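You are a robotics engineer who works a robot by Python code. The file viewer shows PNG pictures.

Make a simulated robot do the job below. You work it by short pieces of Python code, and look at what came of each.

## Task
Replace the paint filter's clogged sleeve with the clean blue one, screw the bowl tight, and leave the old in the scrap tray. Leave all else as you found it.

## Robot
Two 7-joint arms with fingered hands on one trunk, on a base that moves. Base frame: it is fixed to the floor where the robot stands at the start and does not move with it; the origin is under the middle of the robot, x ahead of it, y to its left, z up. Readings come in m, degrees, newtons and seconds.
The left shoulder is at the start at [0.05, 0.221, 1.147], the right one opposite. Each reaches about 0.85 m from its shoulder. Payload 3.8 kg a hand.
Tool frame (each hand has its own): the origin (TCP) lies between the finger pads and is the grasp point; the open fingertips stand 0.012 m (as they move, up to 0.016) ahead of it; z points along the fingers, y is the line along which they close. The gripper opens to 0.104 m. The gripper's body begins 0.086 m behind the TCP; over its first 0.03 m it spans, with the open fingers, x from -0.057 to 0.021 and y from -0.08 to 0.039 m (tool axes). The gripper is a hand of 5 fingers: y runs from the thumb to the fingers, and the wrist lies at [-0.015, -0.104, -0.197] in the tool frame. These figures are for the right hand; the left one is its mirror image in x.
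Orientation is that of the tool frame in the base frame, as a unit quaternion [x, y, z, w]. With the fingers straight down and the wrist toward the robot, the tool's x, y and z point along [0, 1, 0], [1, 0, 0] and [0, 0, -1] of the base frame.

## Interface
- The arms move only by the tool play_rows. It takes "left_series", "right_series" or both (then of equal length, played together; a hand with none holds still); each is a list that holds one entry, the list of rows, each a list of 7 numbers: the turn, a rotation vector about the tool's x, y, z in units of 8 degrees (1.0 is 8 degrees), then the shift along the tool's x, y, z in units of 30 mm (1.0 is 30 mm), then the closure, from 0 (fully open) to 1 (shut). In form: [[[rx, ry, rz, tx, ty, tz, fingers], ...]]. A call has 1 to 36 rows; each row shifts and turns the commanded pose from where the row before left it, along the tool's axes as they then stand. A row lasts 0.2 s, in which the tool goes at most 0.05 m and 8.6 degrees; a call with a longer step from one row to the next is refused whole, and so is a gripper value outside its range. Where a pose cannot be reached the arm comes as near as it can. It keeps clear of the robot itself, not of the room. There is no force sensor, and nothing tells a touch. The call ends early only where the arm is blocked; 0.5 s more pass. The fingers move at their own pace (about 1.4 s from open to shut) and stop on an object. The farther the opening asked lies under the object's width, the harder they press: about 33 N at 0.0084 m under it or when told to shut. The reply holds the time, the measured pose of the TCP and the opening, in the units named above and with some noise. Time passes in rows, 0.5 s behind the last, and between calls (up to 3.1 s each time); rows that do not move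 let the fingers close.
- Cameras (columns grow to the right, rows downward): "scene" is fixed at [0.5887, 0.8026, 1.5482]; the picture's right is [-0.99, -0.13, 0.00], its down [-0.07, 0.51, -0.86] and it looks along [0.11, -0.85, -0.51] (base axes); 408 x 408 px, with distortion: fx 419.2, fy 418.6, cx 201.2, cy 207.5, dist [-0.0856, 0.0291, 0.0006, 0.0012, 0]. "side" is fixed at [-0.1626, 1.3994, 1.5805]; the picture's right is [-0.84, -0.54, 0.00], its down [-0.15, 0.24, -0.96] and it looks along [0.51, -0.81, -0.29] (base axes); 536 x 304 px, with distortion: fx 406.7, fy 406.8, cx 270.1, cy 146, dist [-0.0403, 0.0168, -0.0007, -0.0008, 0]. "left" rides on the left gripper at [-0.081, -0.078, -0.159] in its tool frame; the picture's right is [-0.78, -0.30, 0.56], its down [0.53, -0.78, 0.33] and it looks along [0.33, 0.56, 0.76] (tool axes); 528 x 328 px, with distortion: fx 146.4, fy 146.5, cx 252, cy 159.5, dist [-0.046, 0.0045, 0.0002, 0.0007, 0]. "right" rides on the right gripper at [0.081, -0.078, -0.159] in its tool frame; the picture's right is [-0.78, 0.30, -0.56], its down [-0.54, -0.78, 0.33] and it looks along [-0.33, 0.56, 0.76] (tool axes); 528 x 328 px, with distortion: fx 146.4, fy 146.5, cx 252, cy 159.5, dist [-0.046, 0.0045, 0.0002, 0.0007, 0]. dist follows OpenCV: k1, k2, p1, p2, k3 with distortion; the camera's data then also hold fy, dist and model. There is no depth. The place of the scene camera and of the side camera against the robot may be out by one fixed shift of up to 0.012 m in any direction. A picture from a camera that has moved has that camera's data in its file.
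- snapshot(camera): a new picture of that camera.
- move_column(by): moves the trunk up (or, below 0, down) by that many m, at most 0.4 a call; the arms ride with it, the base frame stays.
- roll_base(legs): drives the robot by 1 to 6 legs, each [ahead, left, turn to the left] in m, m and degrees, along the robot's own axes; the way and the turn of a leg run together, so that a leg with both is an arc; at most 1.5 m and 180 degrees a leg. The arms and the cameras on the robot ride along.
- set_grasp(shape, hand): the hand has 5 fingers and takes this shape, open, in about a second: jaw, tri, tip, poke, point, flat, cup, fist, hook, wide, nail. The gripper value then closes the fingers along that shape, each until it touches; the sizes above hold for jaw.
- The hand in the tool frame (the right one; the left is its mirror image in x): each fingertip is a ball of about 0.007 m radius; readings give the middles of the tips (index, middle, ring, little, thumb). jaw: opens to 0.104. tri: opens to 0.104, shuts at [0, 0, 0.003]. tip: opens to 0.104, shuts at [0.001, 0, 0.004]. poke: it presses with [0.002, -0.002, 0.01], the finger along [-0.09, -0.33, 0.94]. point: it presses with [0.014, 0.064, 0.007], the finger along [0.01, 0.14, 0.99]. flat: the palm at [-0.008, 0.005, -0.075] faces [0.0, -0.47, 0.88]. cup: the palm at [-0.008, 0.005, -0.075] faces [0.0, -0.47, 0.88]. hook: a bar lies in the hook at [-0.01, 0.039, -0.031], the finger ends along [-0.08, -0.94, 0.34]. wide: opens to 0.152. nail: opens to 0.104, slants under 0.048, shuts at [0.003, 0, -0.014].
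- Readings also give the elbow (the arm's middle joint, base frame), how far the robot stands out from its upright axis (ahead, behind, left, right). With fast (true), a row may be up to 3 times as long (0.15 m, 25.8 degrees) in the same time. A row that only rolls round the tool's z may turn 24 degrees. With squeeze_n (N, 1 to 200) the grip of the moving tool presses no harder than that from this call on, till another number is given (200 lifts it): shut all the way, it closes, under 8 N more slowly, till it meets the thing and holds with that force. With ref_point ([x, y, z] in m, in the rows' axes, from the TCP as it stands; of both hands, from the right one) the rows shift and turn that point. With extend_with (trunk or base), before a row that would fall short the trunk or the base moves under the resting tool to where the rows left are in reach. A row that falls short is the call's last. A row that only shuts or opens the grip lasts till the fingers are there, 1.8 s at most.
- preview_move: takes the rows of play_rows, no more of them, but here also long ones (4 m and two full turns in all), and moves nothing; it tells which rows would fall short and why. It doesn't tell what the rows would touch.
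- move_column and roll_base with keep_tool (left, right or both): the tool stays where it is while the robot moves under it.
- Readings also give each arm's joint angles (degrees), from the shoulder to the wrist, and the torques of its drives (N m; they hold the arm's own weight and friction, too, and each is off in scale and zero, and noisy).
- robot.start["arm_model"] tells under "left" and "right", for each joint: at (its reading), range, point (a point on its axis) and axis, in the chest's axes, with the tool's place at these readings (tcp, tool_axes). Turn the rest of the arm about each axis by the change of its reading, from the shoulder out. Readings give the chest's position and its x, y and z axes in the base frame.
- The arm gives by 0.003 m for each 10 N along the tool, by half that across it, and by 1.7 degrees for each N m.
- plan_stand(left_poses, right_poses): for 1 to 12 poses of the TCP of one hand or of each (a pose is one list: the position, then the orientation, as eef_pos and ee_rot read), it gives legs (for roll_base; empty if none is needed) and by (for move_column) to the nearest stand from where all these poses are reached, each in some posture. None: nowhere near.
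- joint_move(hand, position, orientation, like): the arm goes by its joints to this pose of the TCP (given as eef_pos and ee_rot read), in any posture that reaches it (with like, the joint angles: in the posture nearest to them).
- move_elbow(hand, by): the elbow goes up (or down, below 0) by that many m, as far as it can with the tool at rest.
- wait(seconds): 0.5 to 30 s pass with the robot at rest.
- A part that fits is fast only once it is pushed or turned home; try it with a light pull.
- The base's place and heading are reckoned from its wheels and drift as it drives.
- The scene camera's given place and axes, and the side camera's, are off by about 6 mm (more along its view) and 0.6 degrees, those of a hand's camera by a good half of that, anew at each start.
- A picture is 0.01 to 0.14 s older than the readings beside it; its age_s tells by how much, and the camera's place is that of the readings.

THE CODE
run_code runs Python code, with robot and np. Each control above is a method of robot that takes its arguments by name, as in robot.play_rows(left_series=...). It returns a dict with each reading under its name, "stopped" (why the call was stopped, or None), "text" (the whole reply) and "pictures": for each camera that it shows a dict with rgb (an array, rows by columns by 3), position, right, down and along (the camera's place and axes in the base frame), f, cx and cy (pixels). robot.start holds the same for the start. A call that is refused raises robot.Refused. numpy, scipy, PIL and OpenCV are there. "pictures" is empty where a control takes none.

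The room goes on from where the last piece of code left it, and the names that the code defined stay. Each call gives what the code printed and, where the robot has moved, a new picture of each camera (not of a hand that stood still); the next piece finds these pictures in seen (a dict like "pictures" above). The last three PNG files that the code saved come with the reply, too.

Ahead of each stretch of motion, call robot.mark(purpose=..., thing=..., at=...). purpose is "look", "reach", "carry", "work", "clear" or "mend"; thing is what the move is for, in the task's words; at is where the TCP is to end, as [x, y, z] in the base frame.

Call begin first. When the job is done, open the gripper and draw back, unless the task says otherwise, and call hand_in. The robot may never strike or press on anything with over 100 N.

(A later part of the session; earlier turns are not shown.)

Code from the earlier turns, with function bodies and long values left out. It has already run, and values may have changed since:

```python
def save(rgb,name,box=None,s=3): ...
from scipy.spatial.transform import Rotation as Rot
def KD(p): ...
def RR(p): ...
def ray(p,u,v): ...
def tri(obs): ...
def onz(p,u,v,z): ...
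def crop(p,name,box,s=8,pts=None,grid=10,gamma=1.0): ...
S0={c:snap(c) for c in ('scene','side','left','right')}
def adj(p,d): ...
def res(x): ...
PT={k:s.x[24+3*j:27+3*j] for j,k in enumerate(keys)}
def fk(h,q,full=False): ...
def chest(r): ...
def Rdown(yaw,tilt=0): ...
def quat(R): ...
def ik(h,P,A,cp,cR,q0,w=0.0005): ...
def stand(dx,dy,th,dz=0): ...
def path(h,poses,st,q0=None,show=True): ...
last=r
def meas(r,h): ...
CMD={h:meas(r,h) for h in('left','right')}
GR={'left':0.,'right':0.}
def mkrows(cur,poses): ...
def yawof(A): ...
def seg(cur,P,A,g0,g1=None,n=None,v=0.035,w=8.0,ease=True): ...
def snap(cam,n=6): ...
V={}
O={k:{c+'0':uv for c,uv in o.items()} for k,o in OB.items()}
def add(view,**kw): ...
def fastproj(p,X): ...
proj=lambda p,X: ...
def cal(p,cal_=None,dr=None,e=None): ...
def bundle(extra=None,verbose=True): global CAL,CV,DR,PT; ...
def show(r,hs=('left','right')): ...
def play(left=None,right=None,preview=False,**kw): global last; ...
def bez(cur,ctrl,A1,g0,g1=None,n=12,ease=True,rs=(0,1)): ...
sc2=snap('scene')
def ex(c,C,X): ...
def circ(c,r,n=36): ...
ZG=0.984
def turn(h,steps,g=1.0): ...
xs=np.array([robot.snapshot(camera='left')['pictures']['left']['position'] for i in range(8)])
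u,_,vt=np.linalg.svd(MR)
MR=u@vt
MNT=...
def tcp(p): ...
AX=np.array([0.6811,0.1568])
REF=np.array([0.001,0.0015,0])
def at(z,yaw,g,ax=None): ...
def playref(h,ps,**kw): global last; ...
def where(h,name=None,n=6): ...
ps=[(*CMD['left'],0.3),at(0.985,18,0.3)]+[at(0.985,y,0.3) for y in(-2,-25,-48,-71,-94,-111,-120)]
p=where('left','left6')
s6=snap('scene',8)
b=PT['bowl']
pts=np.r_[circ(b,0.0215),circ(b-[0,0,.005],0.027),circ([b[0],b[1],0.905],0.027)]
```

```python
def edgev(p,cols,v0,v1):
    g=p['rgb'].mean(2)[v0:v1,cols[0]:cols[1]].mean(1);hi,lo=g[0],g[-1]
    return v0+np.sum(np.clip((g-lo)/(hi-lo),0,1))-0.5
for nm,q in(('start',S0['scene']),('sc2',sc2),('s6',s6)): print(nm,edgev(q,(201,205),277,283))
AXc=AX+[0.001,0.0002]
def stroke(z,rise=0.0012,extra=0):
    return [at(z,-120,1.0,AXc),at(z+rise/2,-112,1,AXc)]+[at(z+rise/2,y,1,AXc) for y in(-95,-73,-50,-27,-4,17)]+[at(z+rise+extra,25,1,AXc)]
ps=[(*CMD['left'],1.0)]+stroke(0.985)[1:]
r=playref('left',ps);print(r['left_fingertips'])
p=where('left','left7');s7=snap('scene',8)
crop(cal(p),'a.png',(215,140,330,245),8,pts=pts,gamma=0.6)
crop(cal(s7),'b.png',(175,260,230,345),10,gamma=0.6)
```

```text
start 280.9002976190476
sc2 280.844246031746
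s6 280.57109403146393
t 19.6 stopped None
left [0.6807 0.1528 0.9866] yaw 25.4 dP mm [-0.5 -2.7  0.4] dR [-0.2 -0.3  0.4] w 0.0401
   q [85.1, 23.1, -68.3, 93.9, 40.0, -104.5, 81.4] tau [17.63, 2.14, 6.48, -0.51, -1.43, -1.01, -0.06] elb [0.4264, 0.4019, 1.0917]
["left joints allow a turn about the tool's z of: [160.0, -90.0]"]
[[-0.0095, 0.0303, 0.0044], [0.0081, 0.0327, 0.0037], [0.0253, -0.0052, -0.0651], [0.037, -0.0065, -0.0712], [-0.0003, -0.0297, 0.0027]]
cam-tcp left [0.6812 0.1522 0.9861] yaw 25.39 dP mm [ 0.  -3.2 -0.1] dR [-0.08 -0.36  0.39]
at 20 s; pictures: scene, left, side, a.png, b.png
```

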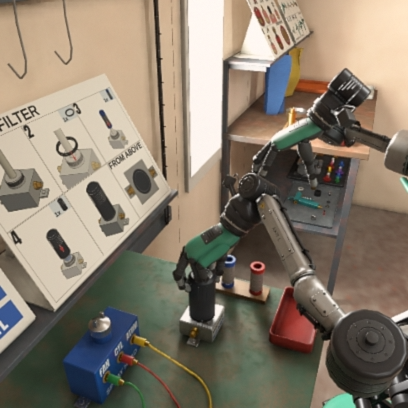

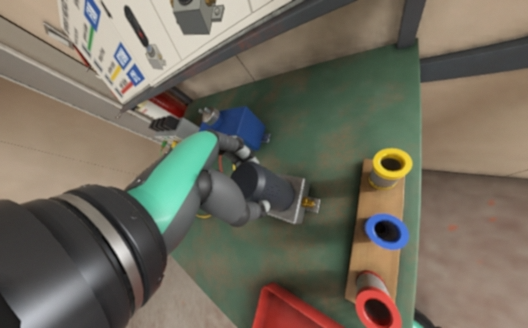

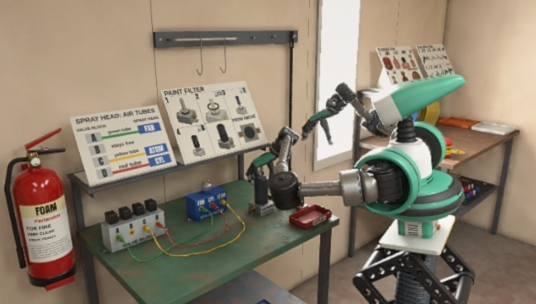

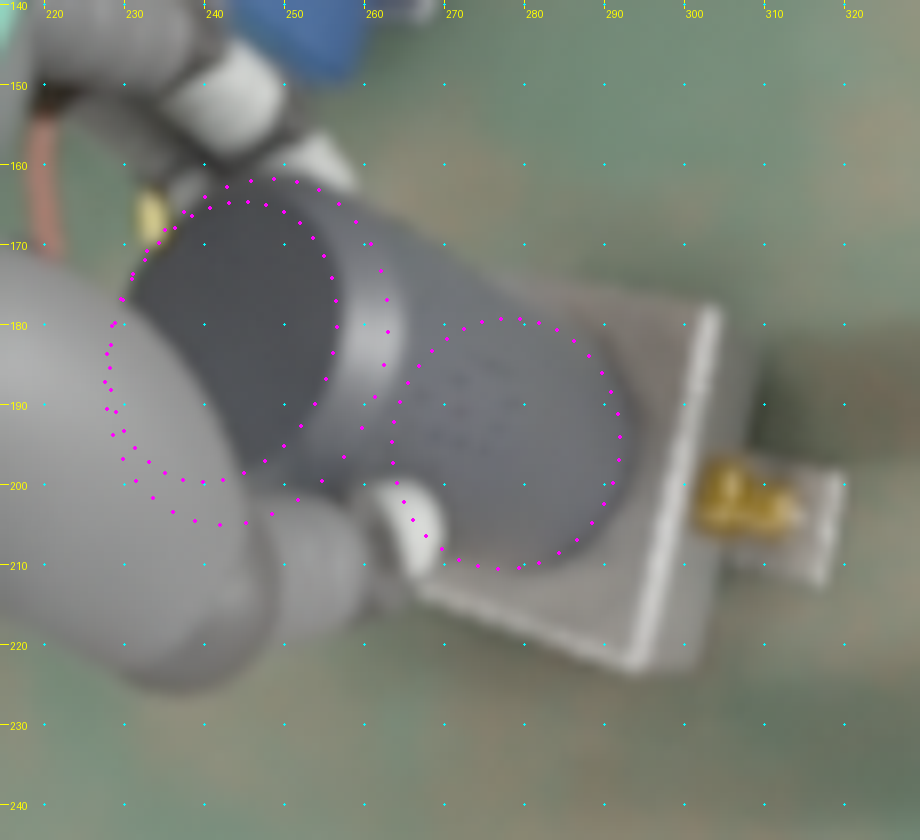

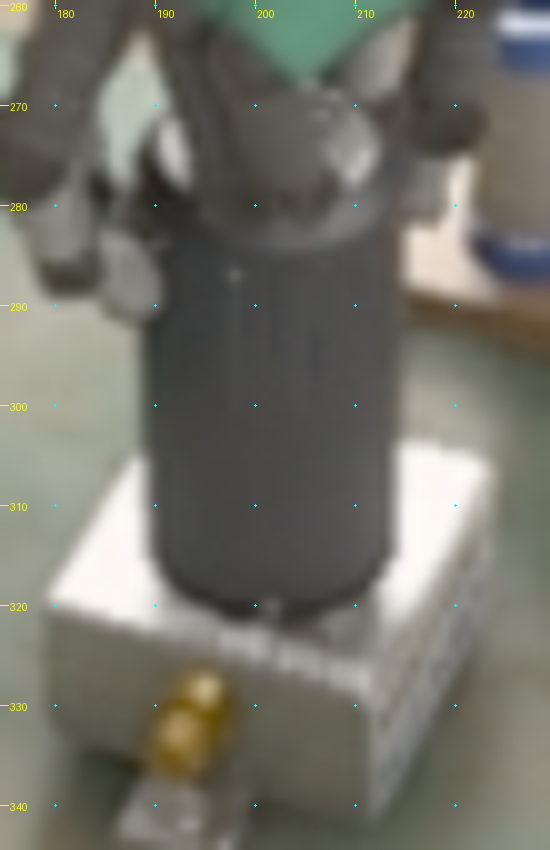

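```python
r=playref('left',[at(0.9902,25,1,AXc)]);print(r['left_fingertips'])
p=where('left');s8=snap('scene',8)
crop(cal(p),'a.png',(215,140,330,245),8,pts=pts,gamma=0.6)
crop(cal(s8),'b.png',(175,260,230,345),10,gamma=0.6)
```

```text
t 20.0 stopped None
left [0.6808 0.1529 0.987 ] yaw 25.2 dP mm [-0.4 -2.6 -3.2] dR [0.2 0.  0.2] w 0.0398
   q [85.3, 23.1, -68.3, 93.9, 40.3, -104.7, 81.1] tau [20.82, 2.97, 8.85, 0.47, -2.27, -0.88, 0.03] elb [0.4264, 0.4019, 1.0917]
["left joints allow a turn about the tool's z of: [160.0, -90.0]"]
[[-0.0095, 0.0303, 0.0044], [0.0081, 0.0327, 0.0037], [0.0253, -0.0052, -0.0651], [0.037, -0.0065, -0.0712], [-0.0003, -0.0297, 0.0027]]
cam-tcp left [0.6822 0.1538 0.9857] yaw 25.32 dP mm [ 1.  -1.7 -4.5] dR [ 0.1  -0.01  0.32]
at 20 s; pictures: scene, side, a.png, b.png
```

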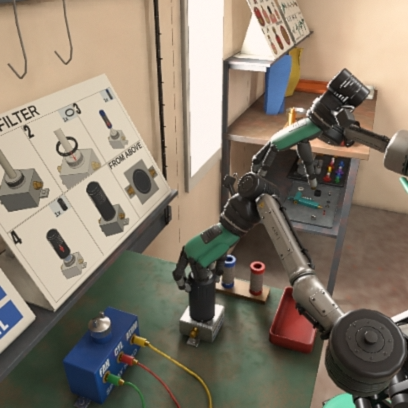

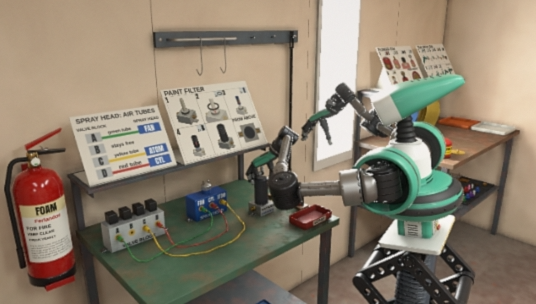

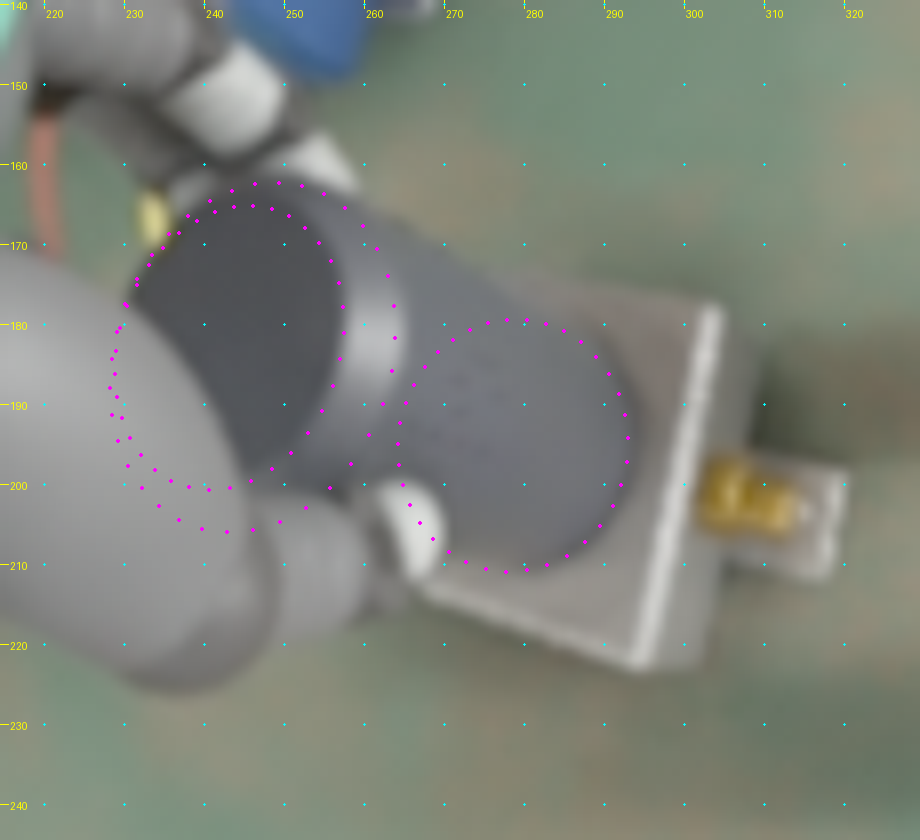

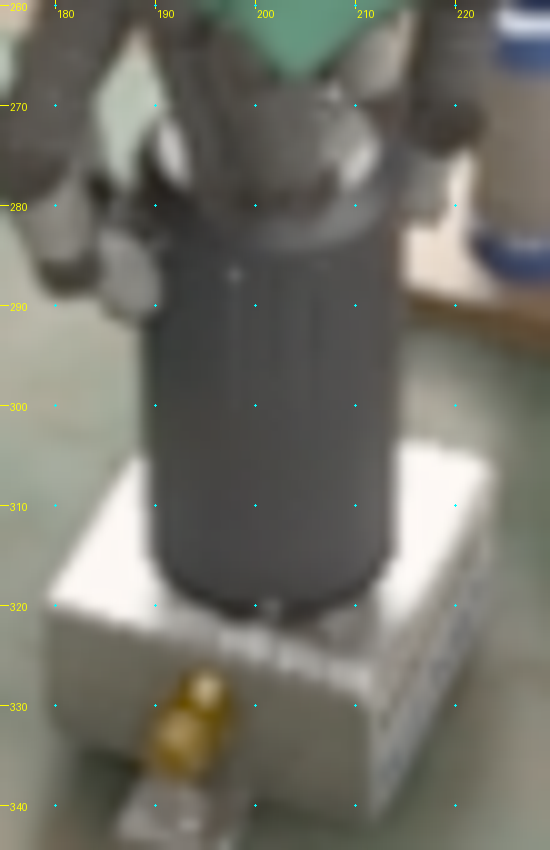

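```python
AXc=AX+[0.001,-0.0008]
def back(z): return [(*CMD['left'],0.3),at(z,18,0.3,AXc)]+[at(z,y,0.3,AXc) for y in(-2,-25,-48,-71,-94,-111,-120)]
def fwd(z,rise): return [(*CMD['left'],1.0),at(z+rise,-112,1,AXc)]+[at(z+rise,y,1,AXc) for y in(-95,-73,-50,-27,-4,15,25)]
r=playref('left',back(0.986));q=snap('scene',8);print('edge',edgev(q,(201,205),276,283))
r=playref('left',fwd(0.986,0.004));print(r['left_fingertips'])
p=where('left');s8=snap('scene',8)
crop(cal(p),'a.png',(215,140,330,245),8,pts=pts,gamma=0.6)
crop(cal(s8),'b.png',(175,260,230,345),10,gamma=0.6)
```

```text
t 23.3 stopped None
left [0.6809 0.1576 0.9859] yaw -119.9 dP mm [-1.1 -0.2 -0.1] dR [-0.3 -0.1  0.1] w 0.0724
   q [89.6, 12.5, -57.7, 42.9, 99.9, -104.1, -86.0] tau [20.34, -1.66, 4.35, 3.1, 0.58, 0.16, 0.08] elb [0.4453, 0.3495, 1.1223]
["left joints allow a turn about the tool's z of: [10.0, -230.0]"]
edge 280.31013584117034
t 26.8 stopped None
left [0.6812 0.1552 0.9883] yaw 25.3 dP mm [ 0.   0.7 -1.7] dR [-0.2 -0.   0.3] w 0.0394
   q [86.5, 23.7, -70.0, 93.9, 41.8, -103.6, 82.1] tau [21.39, -1.88, 9.49, 1.39, -1.78, 0.87, 0.33] elb [0.4305, 0.4017, 1.0991]
["left joints allow a turn about the tool's z of: [160.0, -90.0]"]
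[[-0.0083, 0.0312, 0.0035], [0.0088, 0.0309, 0.0038], [0.0255, -0.0054, -0.0647], [0.0373, -0.0058, -0.0692], [0.0007, -0.0308, 0.0032]]
cam-tcp left [0.6817 0.1558 0.9877] yaw 25.3 dP mm [ 0.6  1.3 -2.3] dR [-0.07 -0.27  0.3 ]
at 27 s; pictures: scene, side, a.png, b.png
```

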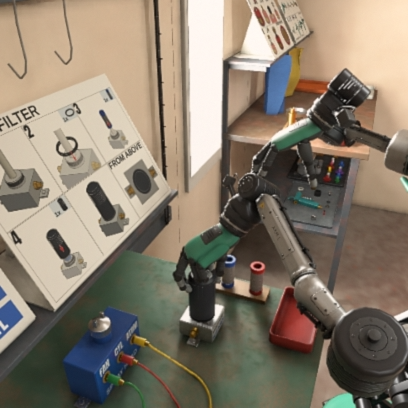

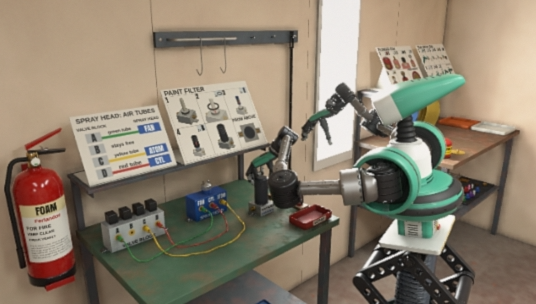

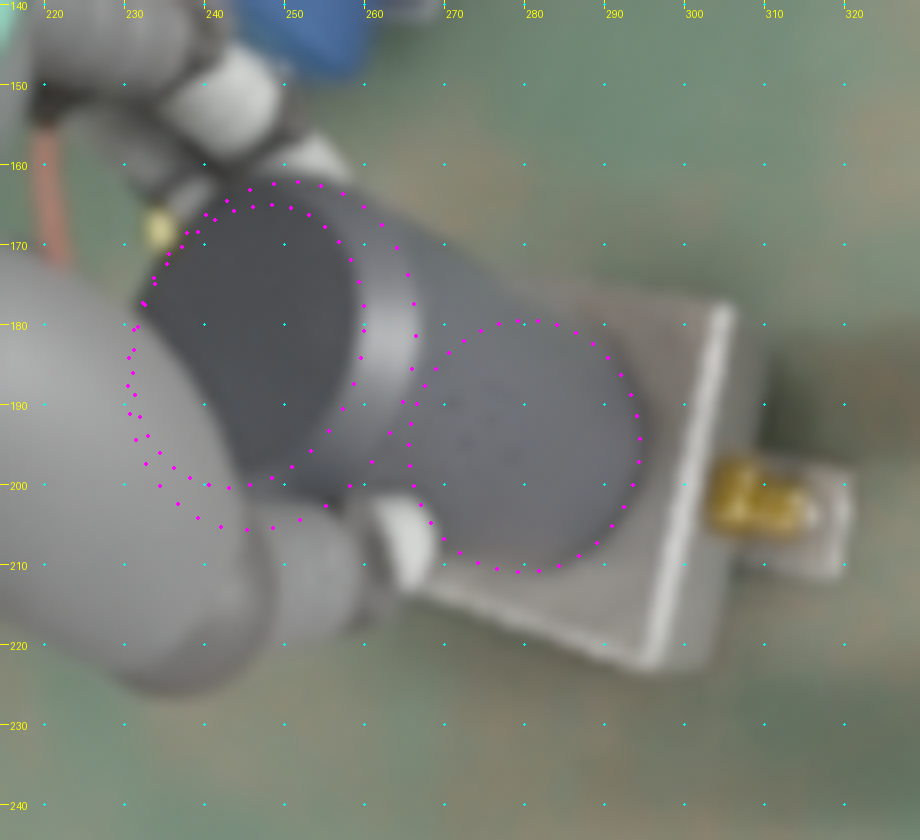

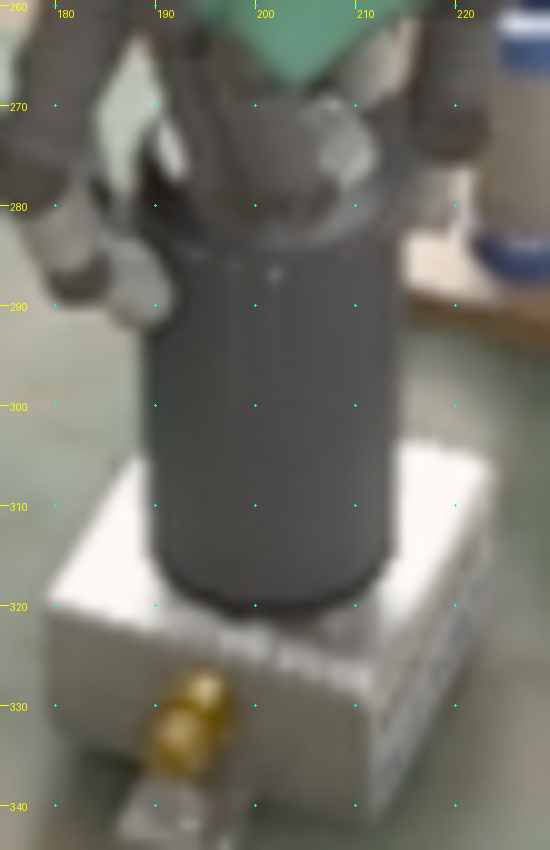

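```python
r=playref('left',back(0.9865));q=snap('scene',8);print('edge',edgev(q,(201,205),276,283))
r=playref('left',fwd(0.9865,0.0045));print(r['left_fingertips'])
p=where('left');s8=snap('scene',8)
crop(cal(p),'a.png',(215,140,330,245),8,pts=pts,gamma=0.6)
crop(cal(s8),'b.png',(175,260,230,345),10,gamma=0.6)
```

```text
t 30.2 stopped None
left [0.6824 0.1578 0.9867] yaw -119.8 dP mm [0.4 0.  0.2] dR [-0.2  0.2  0.2] w 0.0735
   q [90.4, 12.3, -59.1, 42.1, 101.0, -103.7, -86.3] tau [20.33, -1.36, 3.99, 2.44, 0.49, 0.1, 0.14] elb [0.4429, 0.3498, 1.1227]
["left joints allow a turn about the tool's z of: [10.0, -230.0]"]
edge 280.17131877022655
t 33.3 stopped None
left [0.6813 0.1557 0.9902] yaw 25.4 dP mm [ 0.1  1.2 -0.8] dR [-0.   0.2  0.4] w 0.0392
   q [88.6, 24.2, -72.0, 93.8, 44.0, -103.1, 83.0] tau [20.3, -2.29, 8.82, 1.3, -1.27, 0.9, 0.29] elb [0.4269, 0.4078, 1.106]
["left joints allow a turn about the tool's z of: [160.0, -90.0]"]
[[-0.009, 0.0302, 0.004], [0.0102, 0.0302, 0.0042], [0.025, -0.0051, -0.0652], [0.0367, -0.0062, -0.0713], [0.0014, -0.03, 0.0034]]
cam-tcp left [0.6799 0.1555 0.988 ] yaw 25.36 dP mm [-1.2  1.  -3. ] dR [0.08 0.15 0.36]
at 33 s; pictures: scene, side, a.png, b.png
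```

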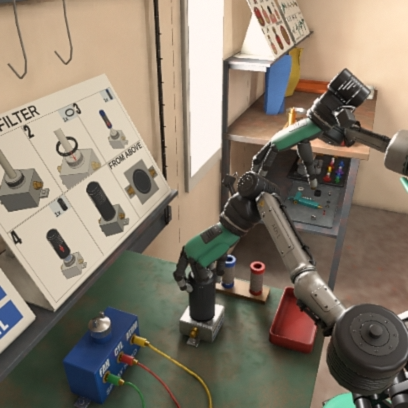

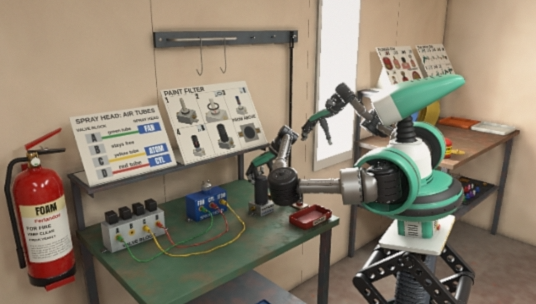

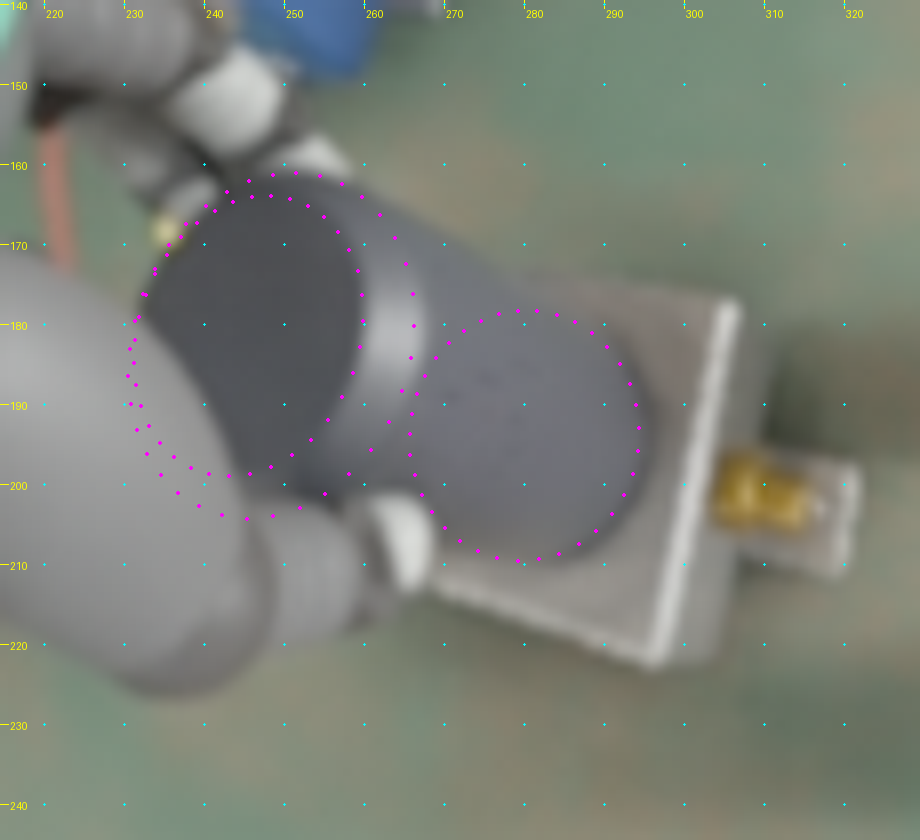

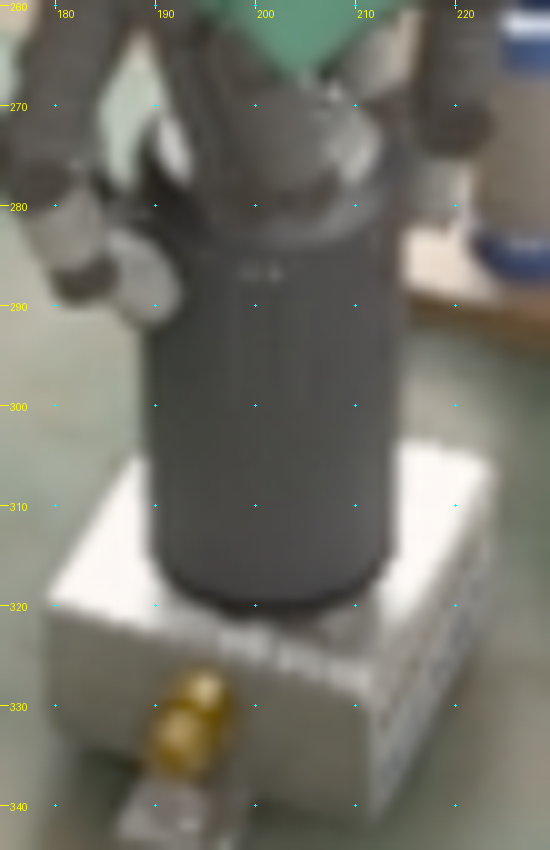

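```python
def prof(q): 
    g=q['rgb'].mean(2);return (g[314:326,197:205].mean(1)/g[328:334,182:188].mean()*100).round(0)
for nm,q_ in(('start',S0['scene']),('s6',s6),('s7',s7),('q3',q),('s8',s8)): print(nm,prof(q_))
def prof2(q): 
    g=q['rgb'].mean(2);return (g[278:290,200:206].mean(1)/g[328:334,182:188].mean()*100).round(0)
for nm,q_ in(('start',S0['scene']),('s6',s6),('s7',s7),('q3',q),('s8',s8)): print(nm,prof2(q_))
t=snap('side',8);t2=snap('right',8)
crop(t,'a.png',(240,165,290,220),14,gamma=0.6);crop(t2,'b.png',(145,70,215,150),10,gamma=0.6)
```

```text
start [ 72.  71.  69.  66.  64.  61.  59.  68. 137. 241. 280. 253.]
s6 [ 71.  71.  69.  67.  63.  61.  69.  68. 117. 216. 261. 242.]
s7 [ 72.  71.  69.  66.  63.  60.  57.  57. 114. 208. 247. 231.]
q3 [ 72.  71.  70.  67.  65.  59.  36.  45. 117. 208. 244. 228.]
s8 [ 71.  71.  69.  67.  65.  57.  28.  45. 119. 212. 249. 232.]
start [358. 360. 352. 225. 128. 120. 124. 109.  76.  73.  72.  72.]
s6 [283. 286. 254. 132.  98. 107. 106.  84.  67.  76.  80.  68.]
s7 [ 80.  66.  64.  71.  91. 105. 105.  80.  69.  69.  70.  71.]
q3 [321. 315. 231. 123. 104. 110. 103.  79.  74.  73.  73.  74.]
s8 [ 84.  69.  67.  78.  97. 106.  94.  77.  84.  93.  75.  71.]
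at 33 s; pictures: a.png, b.png
```

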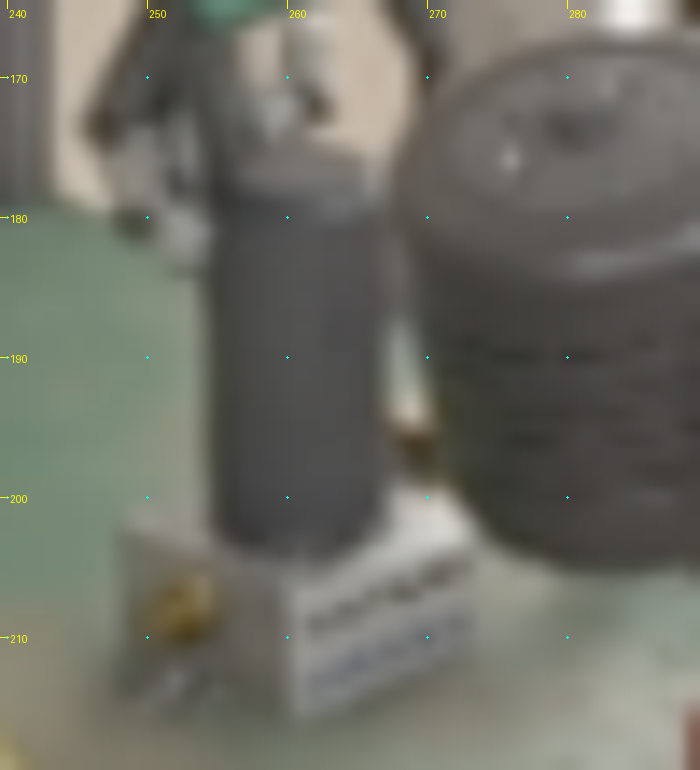

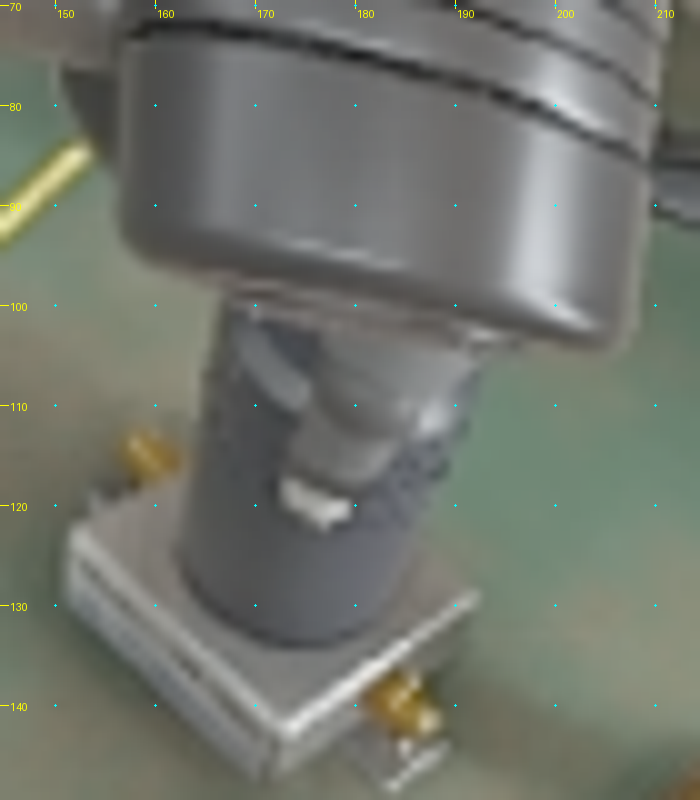

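```python
r=playref('left',back(0.9865));q=snap('scene',8);print('edge',edgev(q,(201,205),276,283),prof(q))
r=playref('left',fwd(0.9865,0.0045));print(r['left_fingertips'])
p=where('left');s8=snap('scene',8);print(prof(s8),prof2(s8))
crop(cal(p),'a.png',(215,140,330,245),8,pts=pts,gamma=0.6)
crop(cal(s8),'b.png',(175,260,230,345),10,gamma=0.6)
```

```text
t 36.8 stopped None
left [0.6819 0.1578 0.9868] yaw -119.9 dP mm [-0.1  0.   0.3] dR [-0.1  0.3  0.1] w 0.0745
   q [91.3, 13.1, -62.3, 42.3, 103.9, -102.8, -86.4] tau [20.59, -1.45, 4.51, 2.68, 0.55, 0.25, 0.12] elb [0.4413, 0.3521, 1.1252]
["left joints allow a turn about the tool's z of: [10.0, -230.0]"]
edge 279.73300764655903 [ 73.  72.  70.  68.  65.  58.  28.  44. 117. 208. 244. 228.]
t 39.8 stopped None
left [0.6802 0.1556 0.9904] yaw 25.1 dP mm [-1.   1.1 -0.6] dR [-0.3 -0.1  0.1] w 0.0393
   q [90.3, 24.9, -74.0, 93.7, 45.9, -101.5, 84.0] tau [20.53, 0.29, 8.61, -0.22, -1.66, -0.06, 0.15] elb [0.4294, 0.4103, 1.1192]
["left joints allow a turn about the tool's z of: [160.0, -90.0]"]
[[-0.0087, 0.03, 0.0044], [0.0086, 0.0299, 0.0041], [0.0247, -0.0043, -0.0653], [0.0365, -0.0042, -0.0712], [-0.0004, -0.0312, 0.003]]
cam-tcp left [0.681  0.1541 0.9912] yaw 25.16 dP mm [-0.1 -0.3  0.2] dR [-0.35 -0.    0.16]
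[ 73.  72.  70.  67.  64.  57.  31.  44. 116. 207. 246. 229.] [ 75.  64.  69.  86. 106. 109.  89.  74.  73.  73.  74.  73.]
at 40 s; pictures: scene, side, a.png, b.png
```

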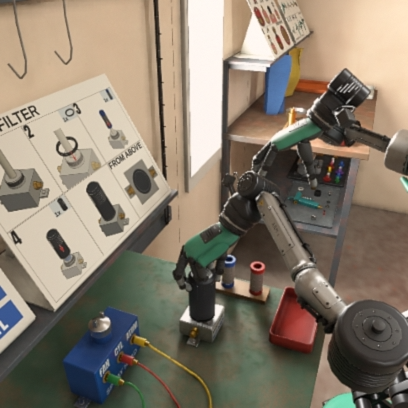

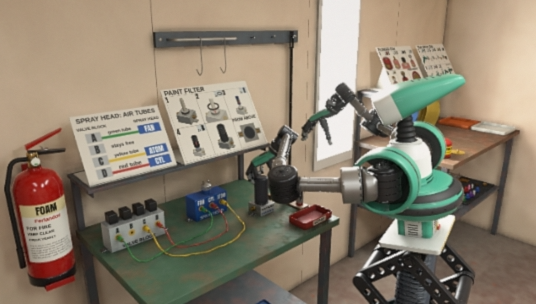

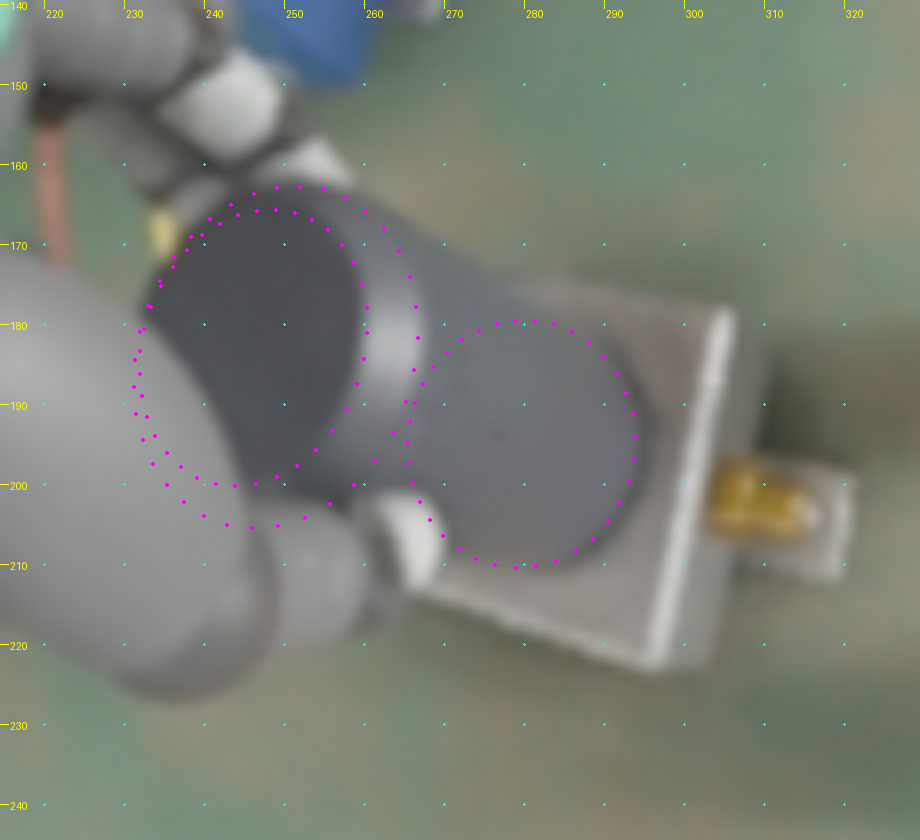

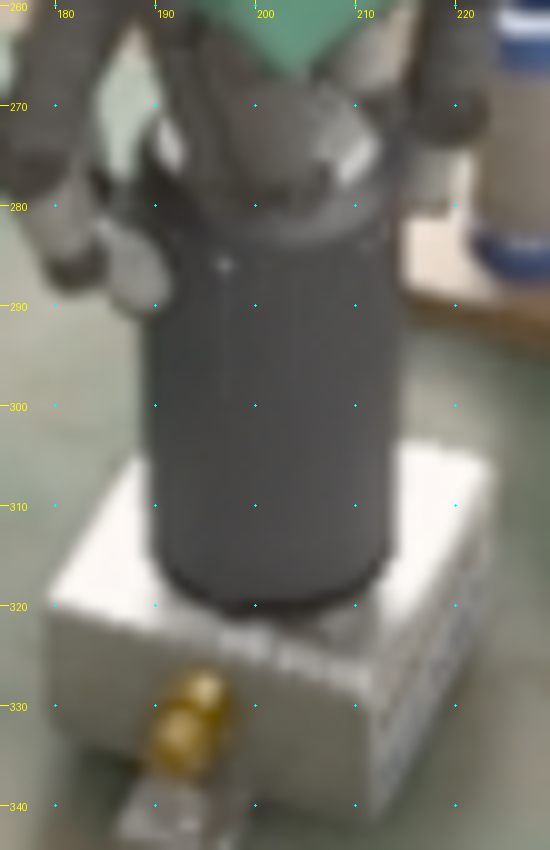

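```python
r=playref('left',[at(0.9935,25,1,AXc),at(0.996,25,1,AXc)]);print(r['left_fingertips'])
p=where('left');s9=snap('scene',8);print(prof(s9),prof2(s9))
crop(cal(p),'a.png',(215,140,330,245),8,pts=pts,gamma=0.6)
crop(cal(s9),'b.png',(175,260,230,345),10,gamma=0.6)
```

```text
t 40.3 stopped None
left [0.6803 0.1555 0.9909] yaw 25.3 dP mm [-0.9  1.  -5.1] dR [-0.1  0.5  0.3] w 0.0387
   q [90.4, 24.5, -74.0, 93.4, 46.1, -101.8, 83.8] tau [24.91, -1.29, 12.06, 1.16, -2.29, 0.42, 0.19] elb [0.4289, 0.4069, 1.1204]
["left joints allow a turn about the tool's z of: [160.0, -90.0]"]
[[-0.0087, 0.03, 0.0044], [0.009, 0.0316, 0.0041], [0.0247, -0.0043, -0.0653], [0.0365, -0.0042, -0.0712], [-0.0004, -0.0312, 0.003]]
cam-tcp left [0.6814 0.1548 0.9909] yaw 25.23 dP mm [ 0.2  0.3 -5.1] dR [-0.2   0.37  0.23]
[ 73.  72.  70.  67.  65.  57.  31.  44. 118. 217. 260. 240.] [ 71.  67.  76.  94. 109. 109.  90.  74.  73.  73.  74.  73.]
at 40 s; pictures: scene, side, a.png, b.png
```

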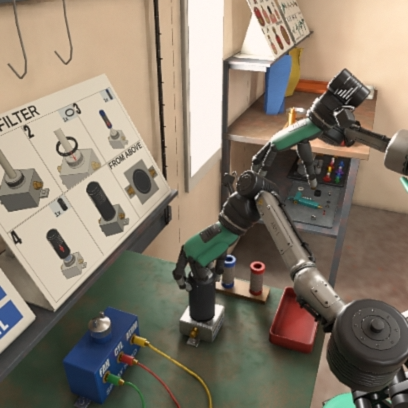

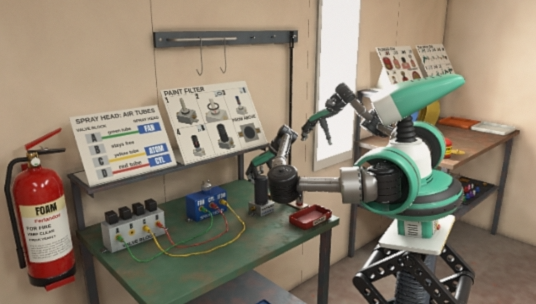

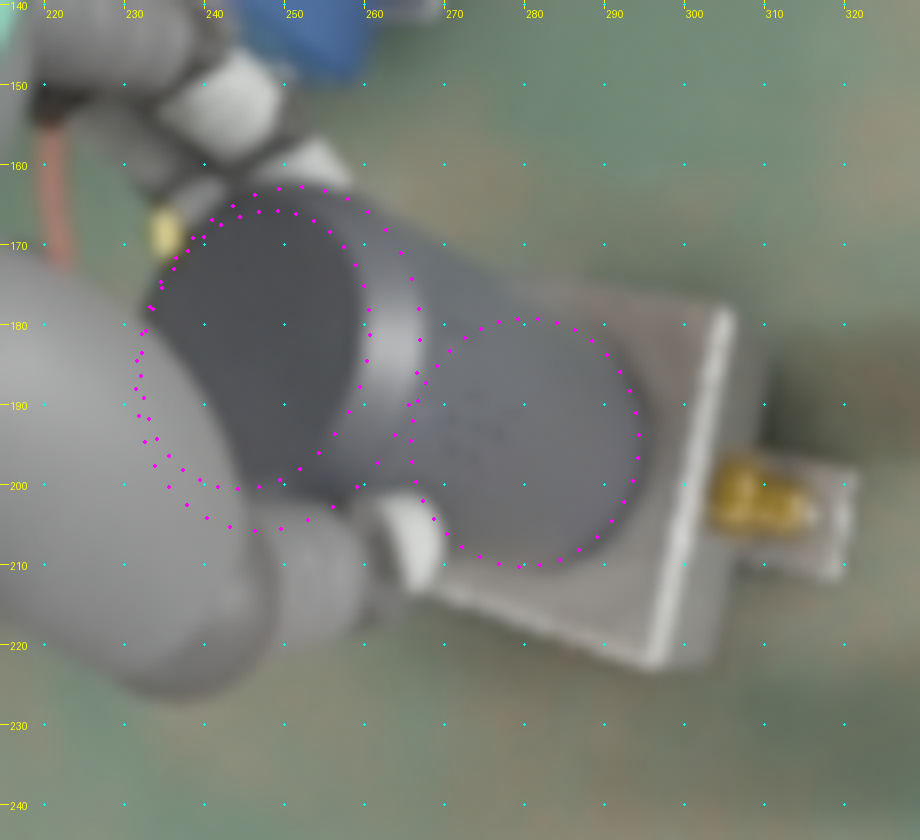

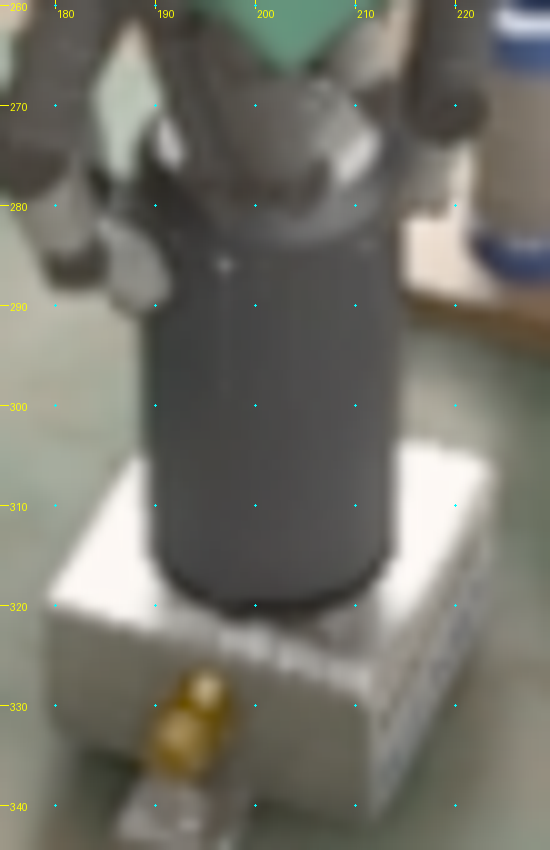

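```python
def fwd(z,rise): return [(*CMD['left'],1.0),at(z+0.001,-112,1,AXc)]+[at(z+0.001,y,1,AXc) for y in(-95,-73,-50,-27,-4,18)]+[at(z+rise,25,1,AXc)]
nst=5;z=0.987
for i in range(2):
    r=playref('left',back(z));q=snap('scene',8);print('edge',edgev(q,(201,205),276,283),prof(q))
    r=playref('left',fwd(z,0.0065));nst+=1
    p=where('left');s8=snap('scene',8);print(nst,prof(s8),prof2(s8))
    dz=(r['left_eef_pos'][2]+tcp(p)[0][2])/2-CMD['left'][0][2];print('dz',dz)
    if dz>-0.0028 or r['stopped']: break
    z+=0.0008
crop(cal(p),'a.png',(215,140,330,245),8,pts=pts,gamma=0.6)
crop(cal(s8),'b.png',(175,260,230,345),10,gamma=0.6)
```

```text
t 43.6 stopped None
left [0.6819 0.1585 0.9875] yaw -120.0 dP mm [-0.1  0.7  0.5] dR [-0.1  0.5 -0. ] w 0.0733
   q [91.8, 13.0, -63.4, 41.9, 104.9, -102.5, -86.7] tau [20.36, -0.7, 4.38, 2.44, 0.52, 0.13, 0.2] elb [0.4431, 0.3513, 1.1302]
["left joints allow a turn about the tool's z of: [10.0, -230.0]"]
edge 279.5362509194074 [ 72.  70.  68.  65.  63.  55.  29.  43. 116. 207. 243. 226.]
t 46.6 stopped None
left [0.6815 0.1552 0.9878] yaw 24.9 dP mm [ 0.3  0.7 -5.7] dR [ 0.1  0.2 -0.1] w 0.04
   q [91.9, 25.0, -76.1, 93.7, 47.4, -100.8, 84.9] tau [23.49, 0.88, 10.75, 0.23, -2.52, 0.66, 0.25] elb [0.429, 0.4119, 1.1246]
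["left joints allow a turn about the tool's z of: [160.0, -90.0]"]
cam-tcp left [0.6808 0.1552 0.9893] yaw 25.07 dP mm [-0.4  0.7 -4.2] dR [ 0.18 -0.02  0.08]
6 [ 72.  72.  71.  68.  65.  55.  37.  46. 116. 209. 247. 231.] [ 78.  66.  67.  80. 100. 107.  86.  72.  75.  84.  74.  71.]
dz -0.0049740749048811095
t 49.9 stopped None
left [0.6812 0.1574 0.9881] yaw -120.0 dP mm [-0.8 -0.4  0.3] dR [-0.2  0.2 -0. ] w 0.0748
   q [91.8, 13.3, -63.0, 42.4, 104.7, -102.7, -86.5] tau [19.87, -0.46, 4.27, 2.46, 0.49, 0.24, 0.14] elb [0.4416, 0.3544, 1.1257]
["left joints allow a turn about the tool's z of: [10.0, -230.0]"]
edge 279.37665894249 [ 72.  71.  70.  68.  64.  55.  36.  46. 117. 208. 245. 228.]
t 53.8 stopped None
left [0.6798 0.156  0.9892] yaw 25.3 dP mm [-1.4  1.5 -5.1] dR [ 0.  -0.2  0.3] w 0.0394
   q [93.1, 25.4, -77.9, 93.9, 48.5, -99.8, 86.0] tau [24.3, -1.39, 11.08, 0.06, -2.52, 0.88, 0.31] elb [0.4269, 0.4112, 1.1296]
["left joints allow a turn about the tool's z of: [160.0, -90.0]"]
cam-tcp left [0.6803 0.1556 0.9891] yaw 25.14 dP mm [-0.9  1.1 -5.2] dR [ 0.04 -0.19  0.14]
7 [ 72.  71.  69.  67.  63.  51.  36.  47. 117. 210. 248. 232.] [ 76.  63.  62.  76.  95. 100.  80.  71.  72.  72.  72.  71.]
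dz -0.005153467877226481
at 54 s; pictures: scene, side, a.png, b.png
```

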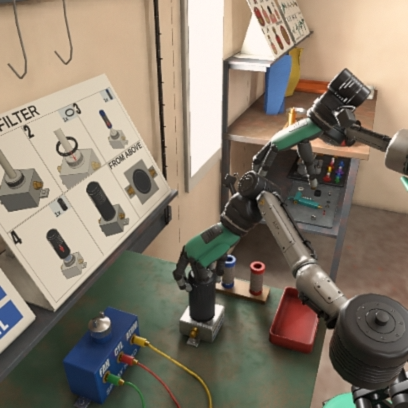

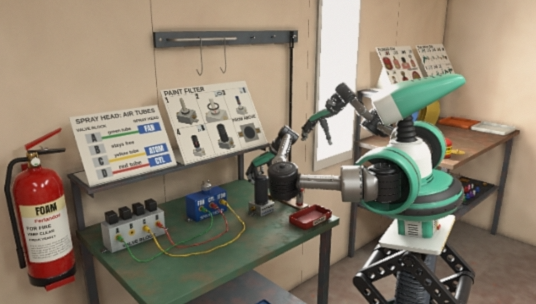

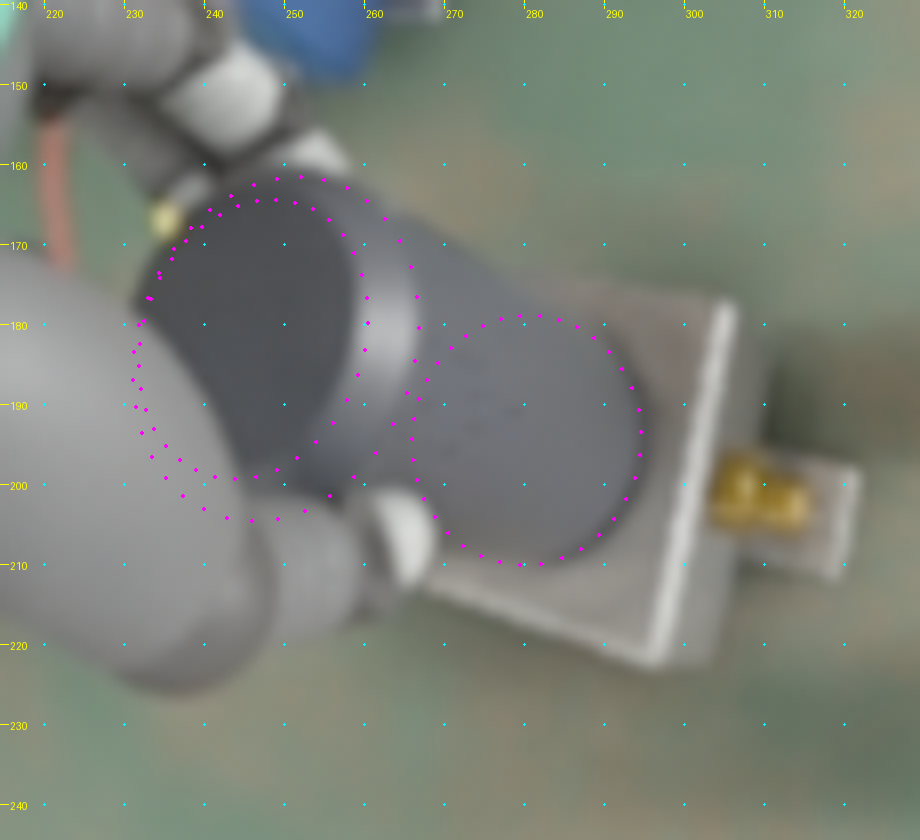

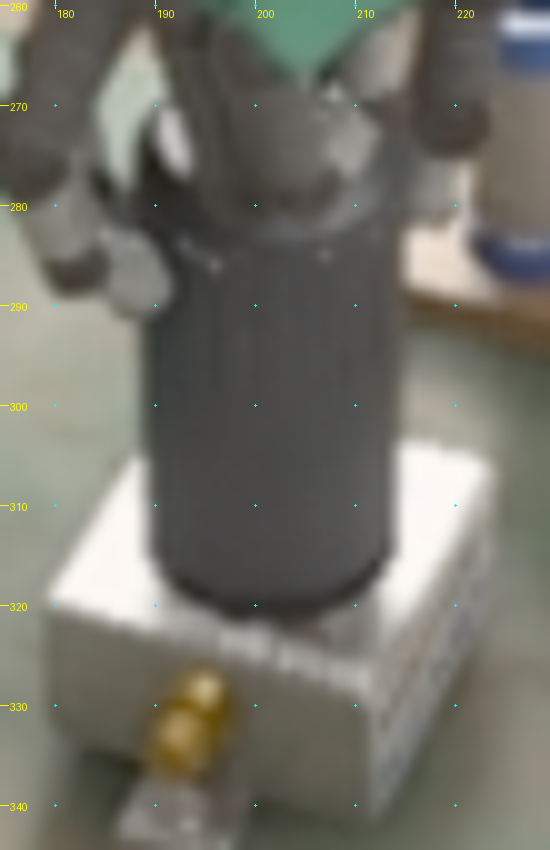

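```python
for i in range(2):
    r=playref('left',back(z));q=snap('scene',8);print('edge',edgev(q,(201,205),276,283),prof(q))
    r=playref('left',fwd(z,0.0065));nst+=1
    p=where('left');s8=snap('scene',8);print(nst,prof(s8),prof2(s8))
    dz=(r['left_eef_pos'][2]+tcp(p)[0][2])/2-CMD['left'][0][2];print('dz',dz)
    if dz>-0.0028 or r['stopped']: break
    z+=0.0007
crop(cal(p),'a.png',(215,140,330,245),8,pts=pts,gamma=0.6)
crop(cal(s8),'b.png',(175,260,230,345),10,gamma=0.6)
```

```text
t 57.0 stopped None
left [0.6805 0.1589 0.9894] yaw -119.7 dP mm [-1.5  1.1  0.8] dR [-0.3  0.3  0.3] w 0.074
   q [92.1, 13.7, -64.0, 42.9, 105.8, -102.2, -86.0] tau [20.59, -1.24, 4.68, 2.38, 0.52, 0.23, 0.17] elb [0.4399, 0.356, 1.1277]
["left joints allow a turn about the tool's z of: [10.0, -230.0]"]
edge 279.10209767289416 [ 71.  70.  69.  67.  63.  51.  35.  46. 117. 209. 248. 232.]
t 60.1 stopped None
left [0.6795 0.1552 0.9906] yaw 25.3 dP mm [-1.7  0.7 -4.5] dR [-0.2  0.1  0.3] w 0.0395
   q [94.9, 25.7, -79.2, 93.9, 50.3, -99.3, 86.7] tau [22.75, -0.85, 10.0, 0.02, -1.86, 0.37, 0.18] elb [0.4267, 0.4136, 1.138]
["left joints allow a turn about the tool's z of: [160.0, -90.0]"]
cam-tcp left [0.6805 0.1544 0.9901] yaw 25.34 dP mm [-0.7 -0.1 -5. ] dR [-0.2   0.    0.34]
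8 [ 72.  71.  69.  68.  64.  49.  35.  47. 116. 209. 247. 231.] [ 71.  64.  72.  89. 103.  94.  73.  71.  67.  68.  70.  71.]
dz -0.004735171213646638
t 63.4 stopped None
left [0.6816 0.1584 0.9892] yaw -119.9 dP mm [-0.4  0.6 -0.1] dR [-0.3  0.1  0.1] w 0.0726
   q [93.1, 13.8, -66.6, 42.4, 108.1, -101.3, -86.9] tau [20.49, -1.11, 4.69, 2.1, 0.57, 0.18, 0.09] elb [0.4426, 0.3545, 1.135]
["left joints allow a turn about the tool's z of: [10.0, -230.0]"]
edge 278.9364704647991 [ 71.  71.  70.  68.  64.  49.  34.  47. 116. 207. 244. 228.]
t 66.7 stopped None
left [0.6798 0.1551 0.9911] yaw 25.0 dP mm [-1.4  0.6 -4.7] dR [-0.1  0.2  0. ] w 0.0398
   q [96.5, 25.9, -81.2, 93.8, 51.8, -98.0, 87.2] tau [23.09, -1.02, 11.01, -0.32, -2.16, 0.5, 0.22] elb [0.4289, 0.4156, 1.1435]
["left joints allow a turn about the tool's z of: [160.0, -80.0]"]
cam-tcp left [0.6809 0.1556 0.9913] yaw 25.04 dP mm [-0.2  1.2 -4.5] dR [-0.14 -0.02  0.04]
9 [ 71.  70.  69.  67.  66.  51.  33.  46. 118. 217. 261. 244.] [ 68.  68.  79.  96. 104.  89.  72.  69.  70.  70.  70.  69.]
dz -0.004623847402666081
at 67 s; pictures: scene, side, a.png, b.png
```

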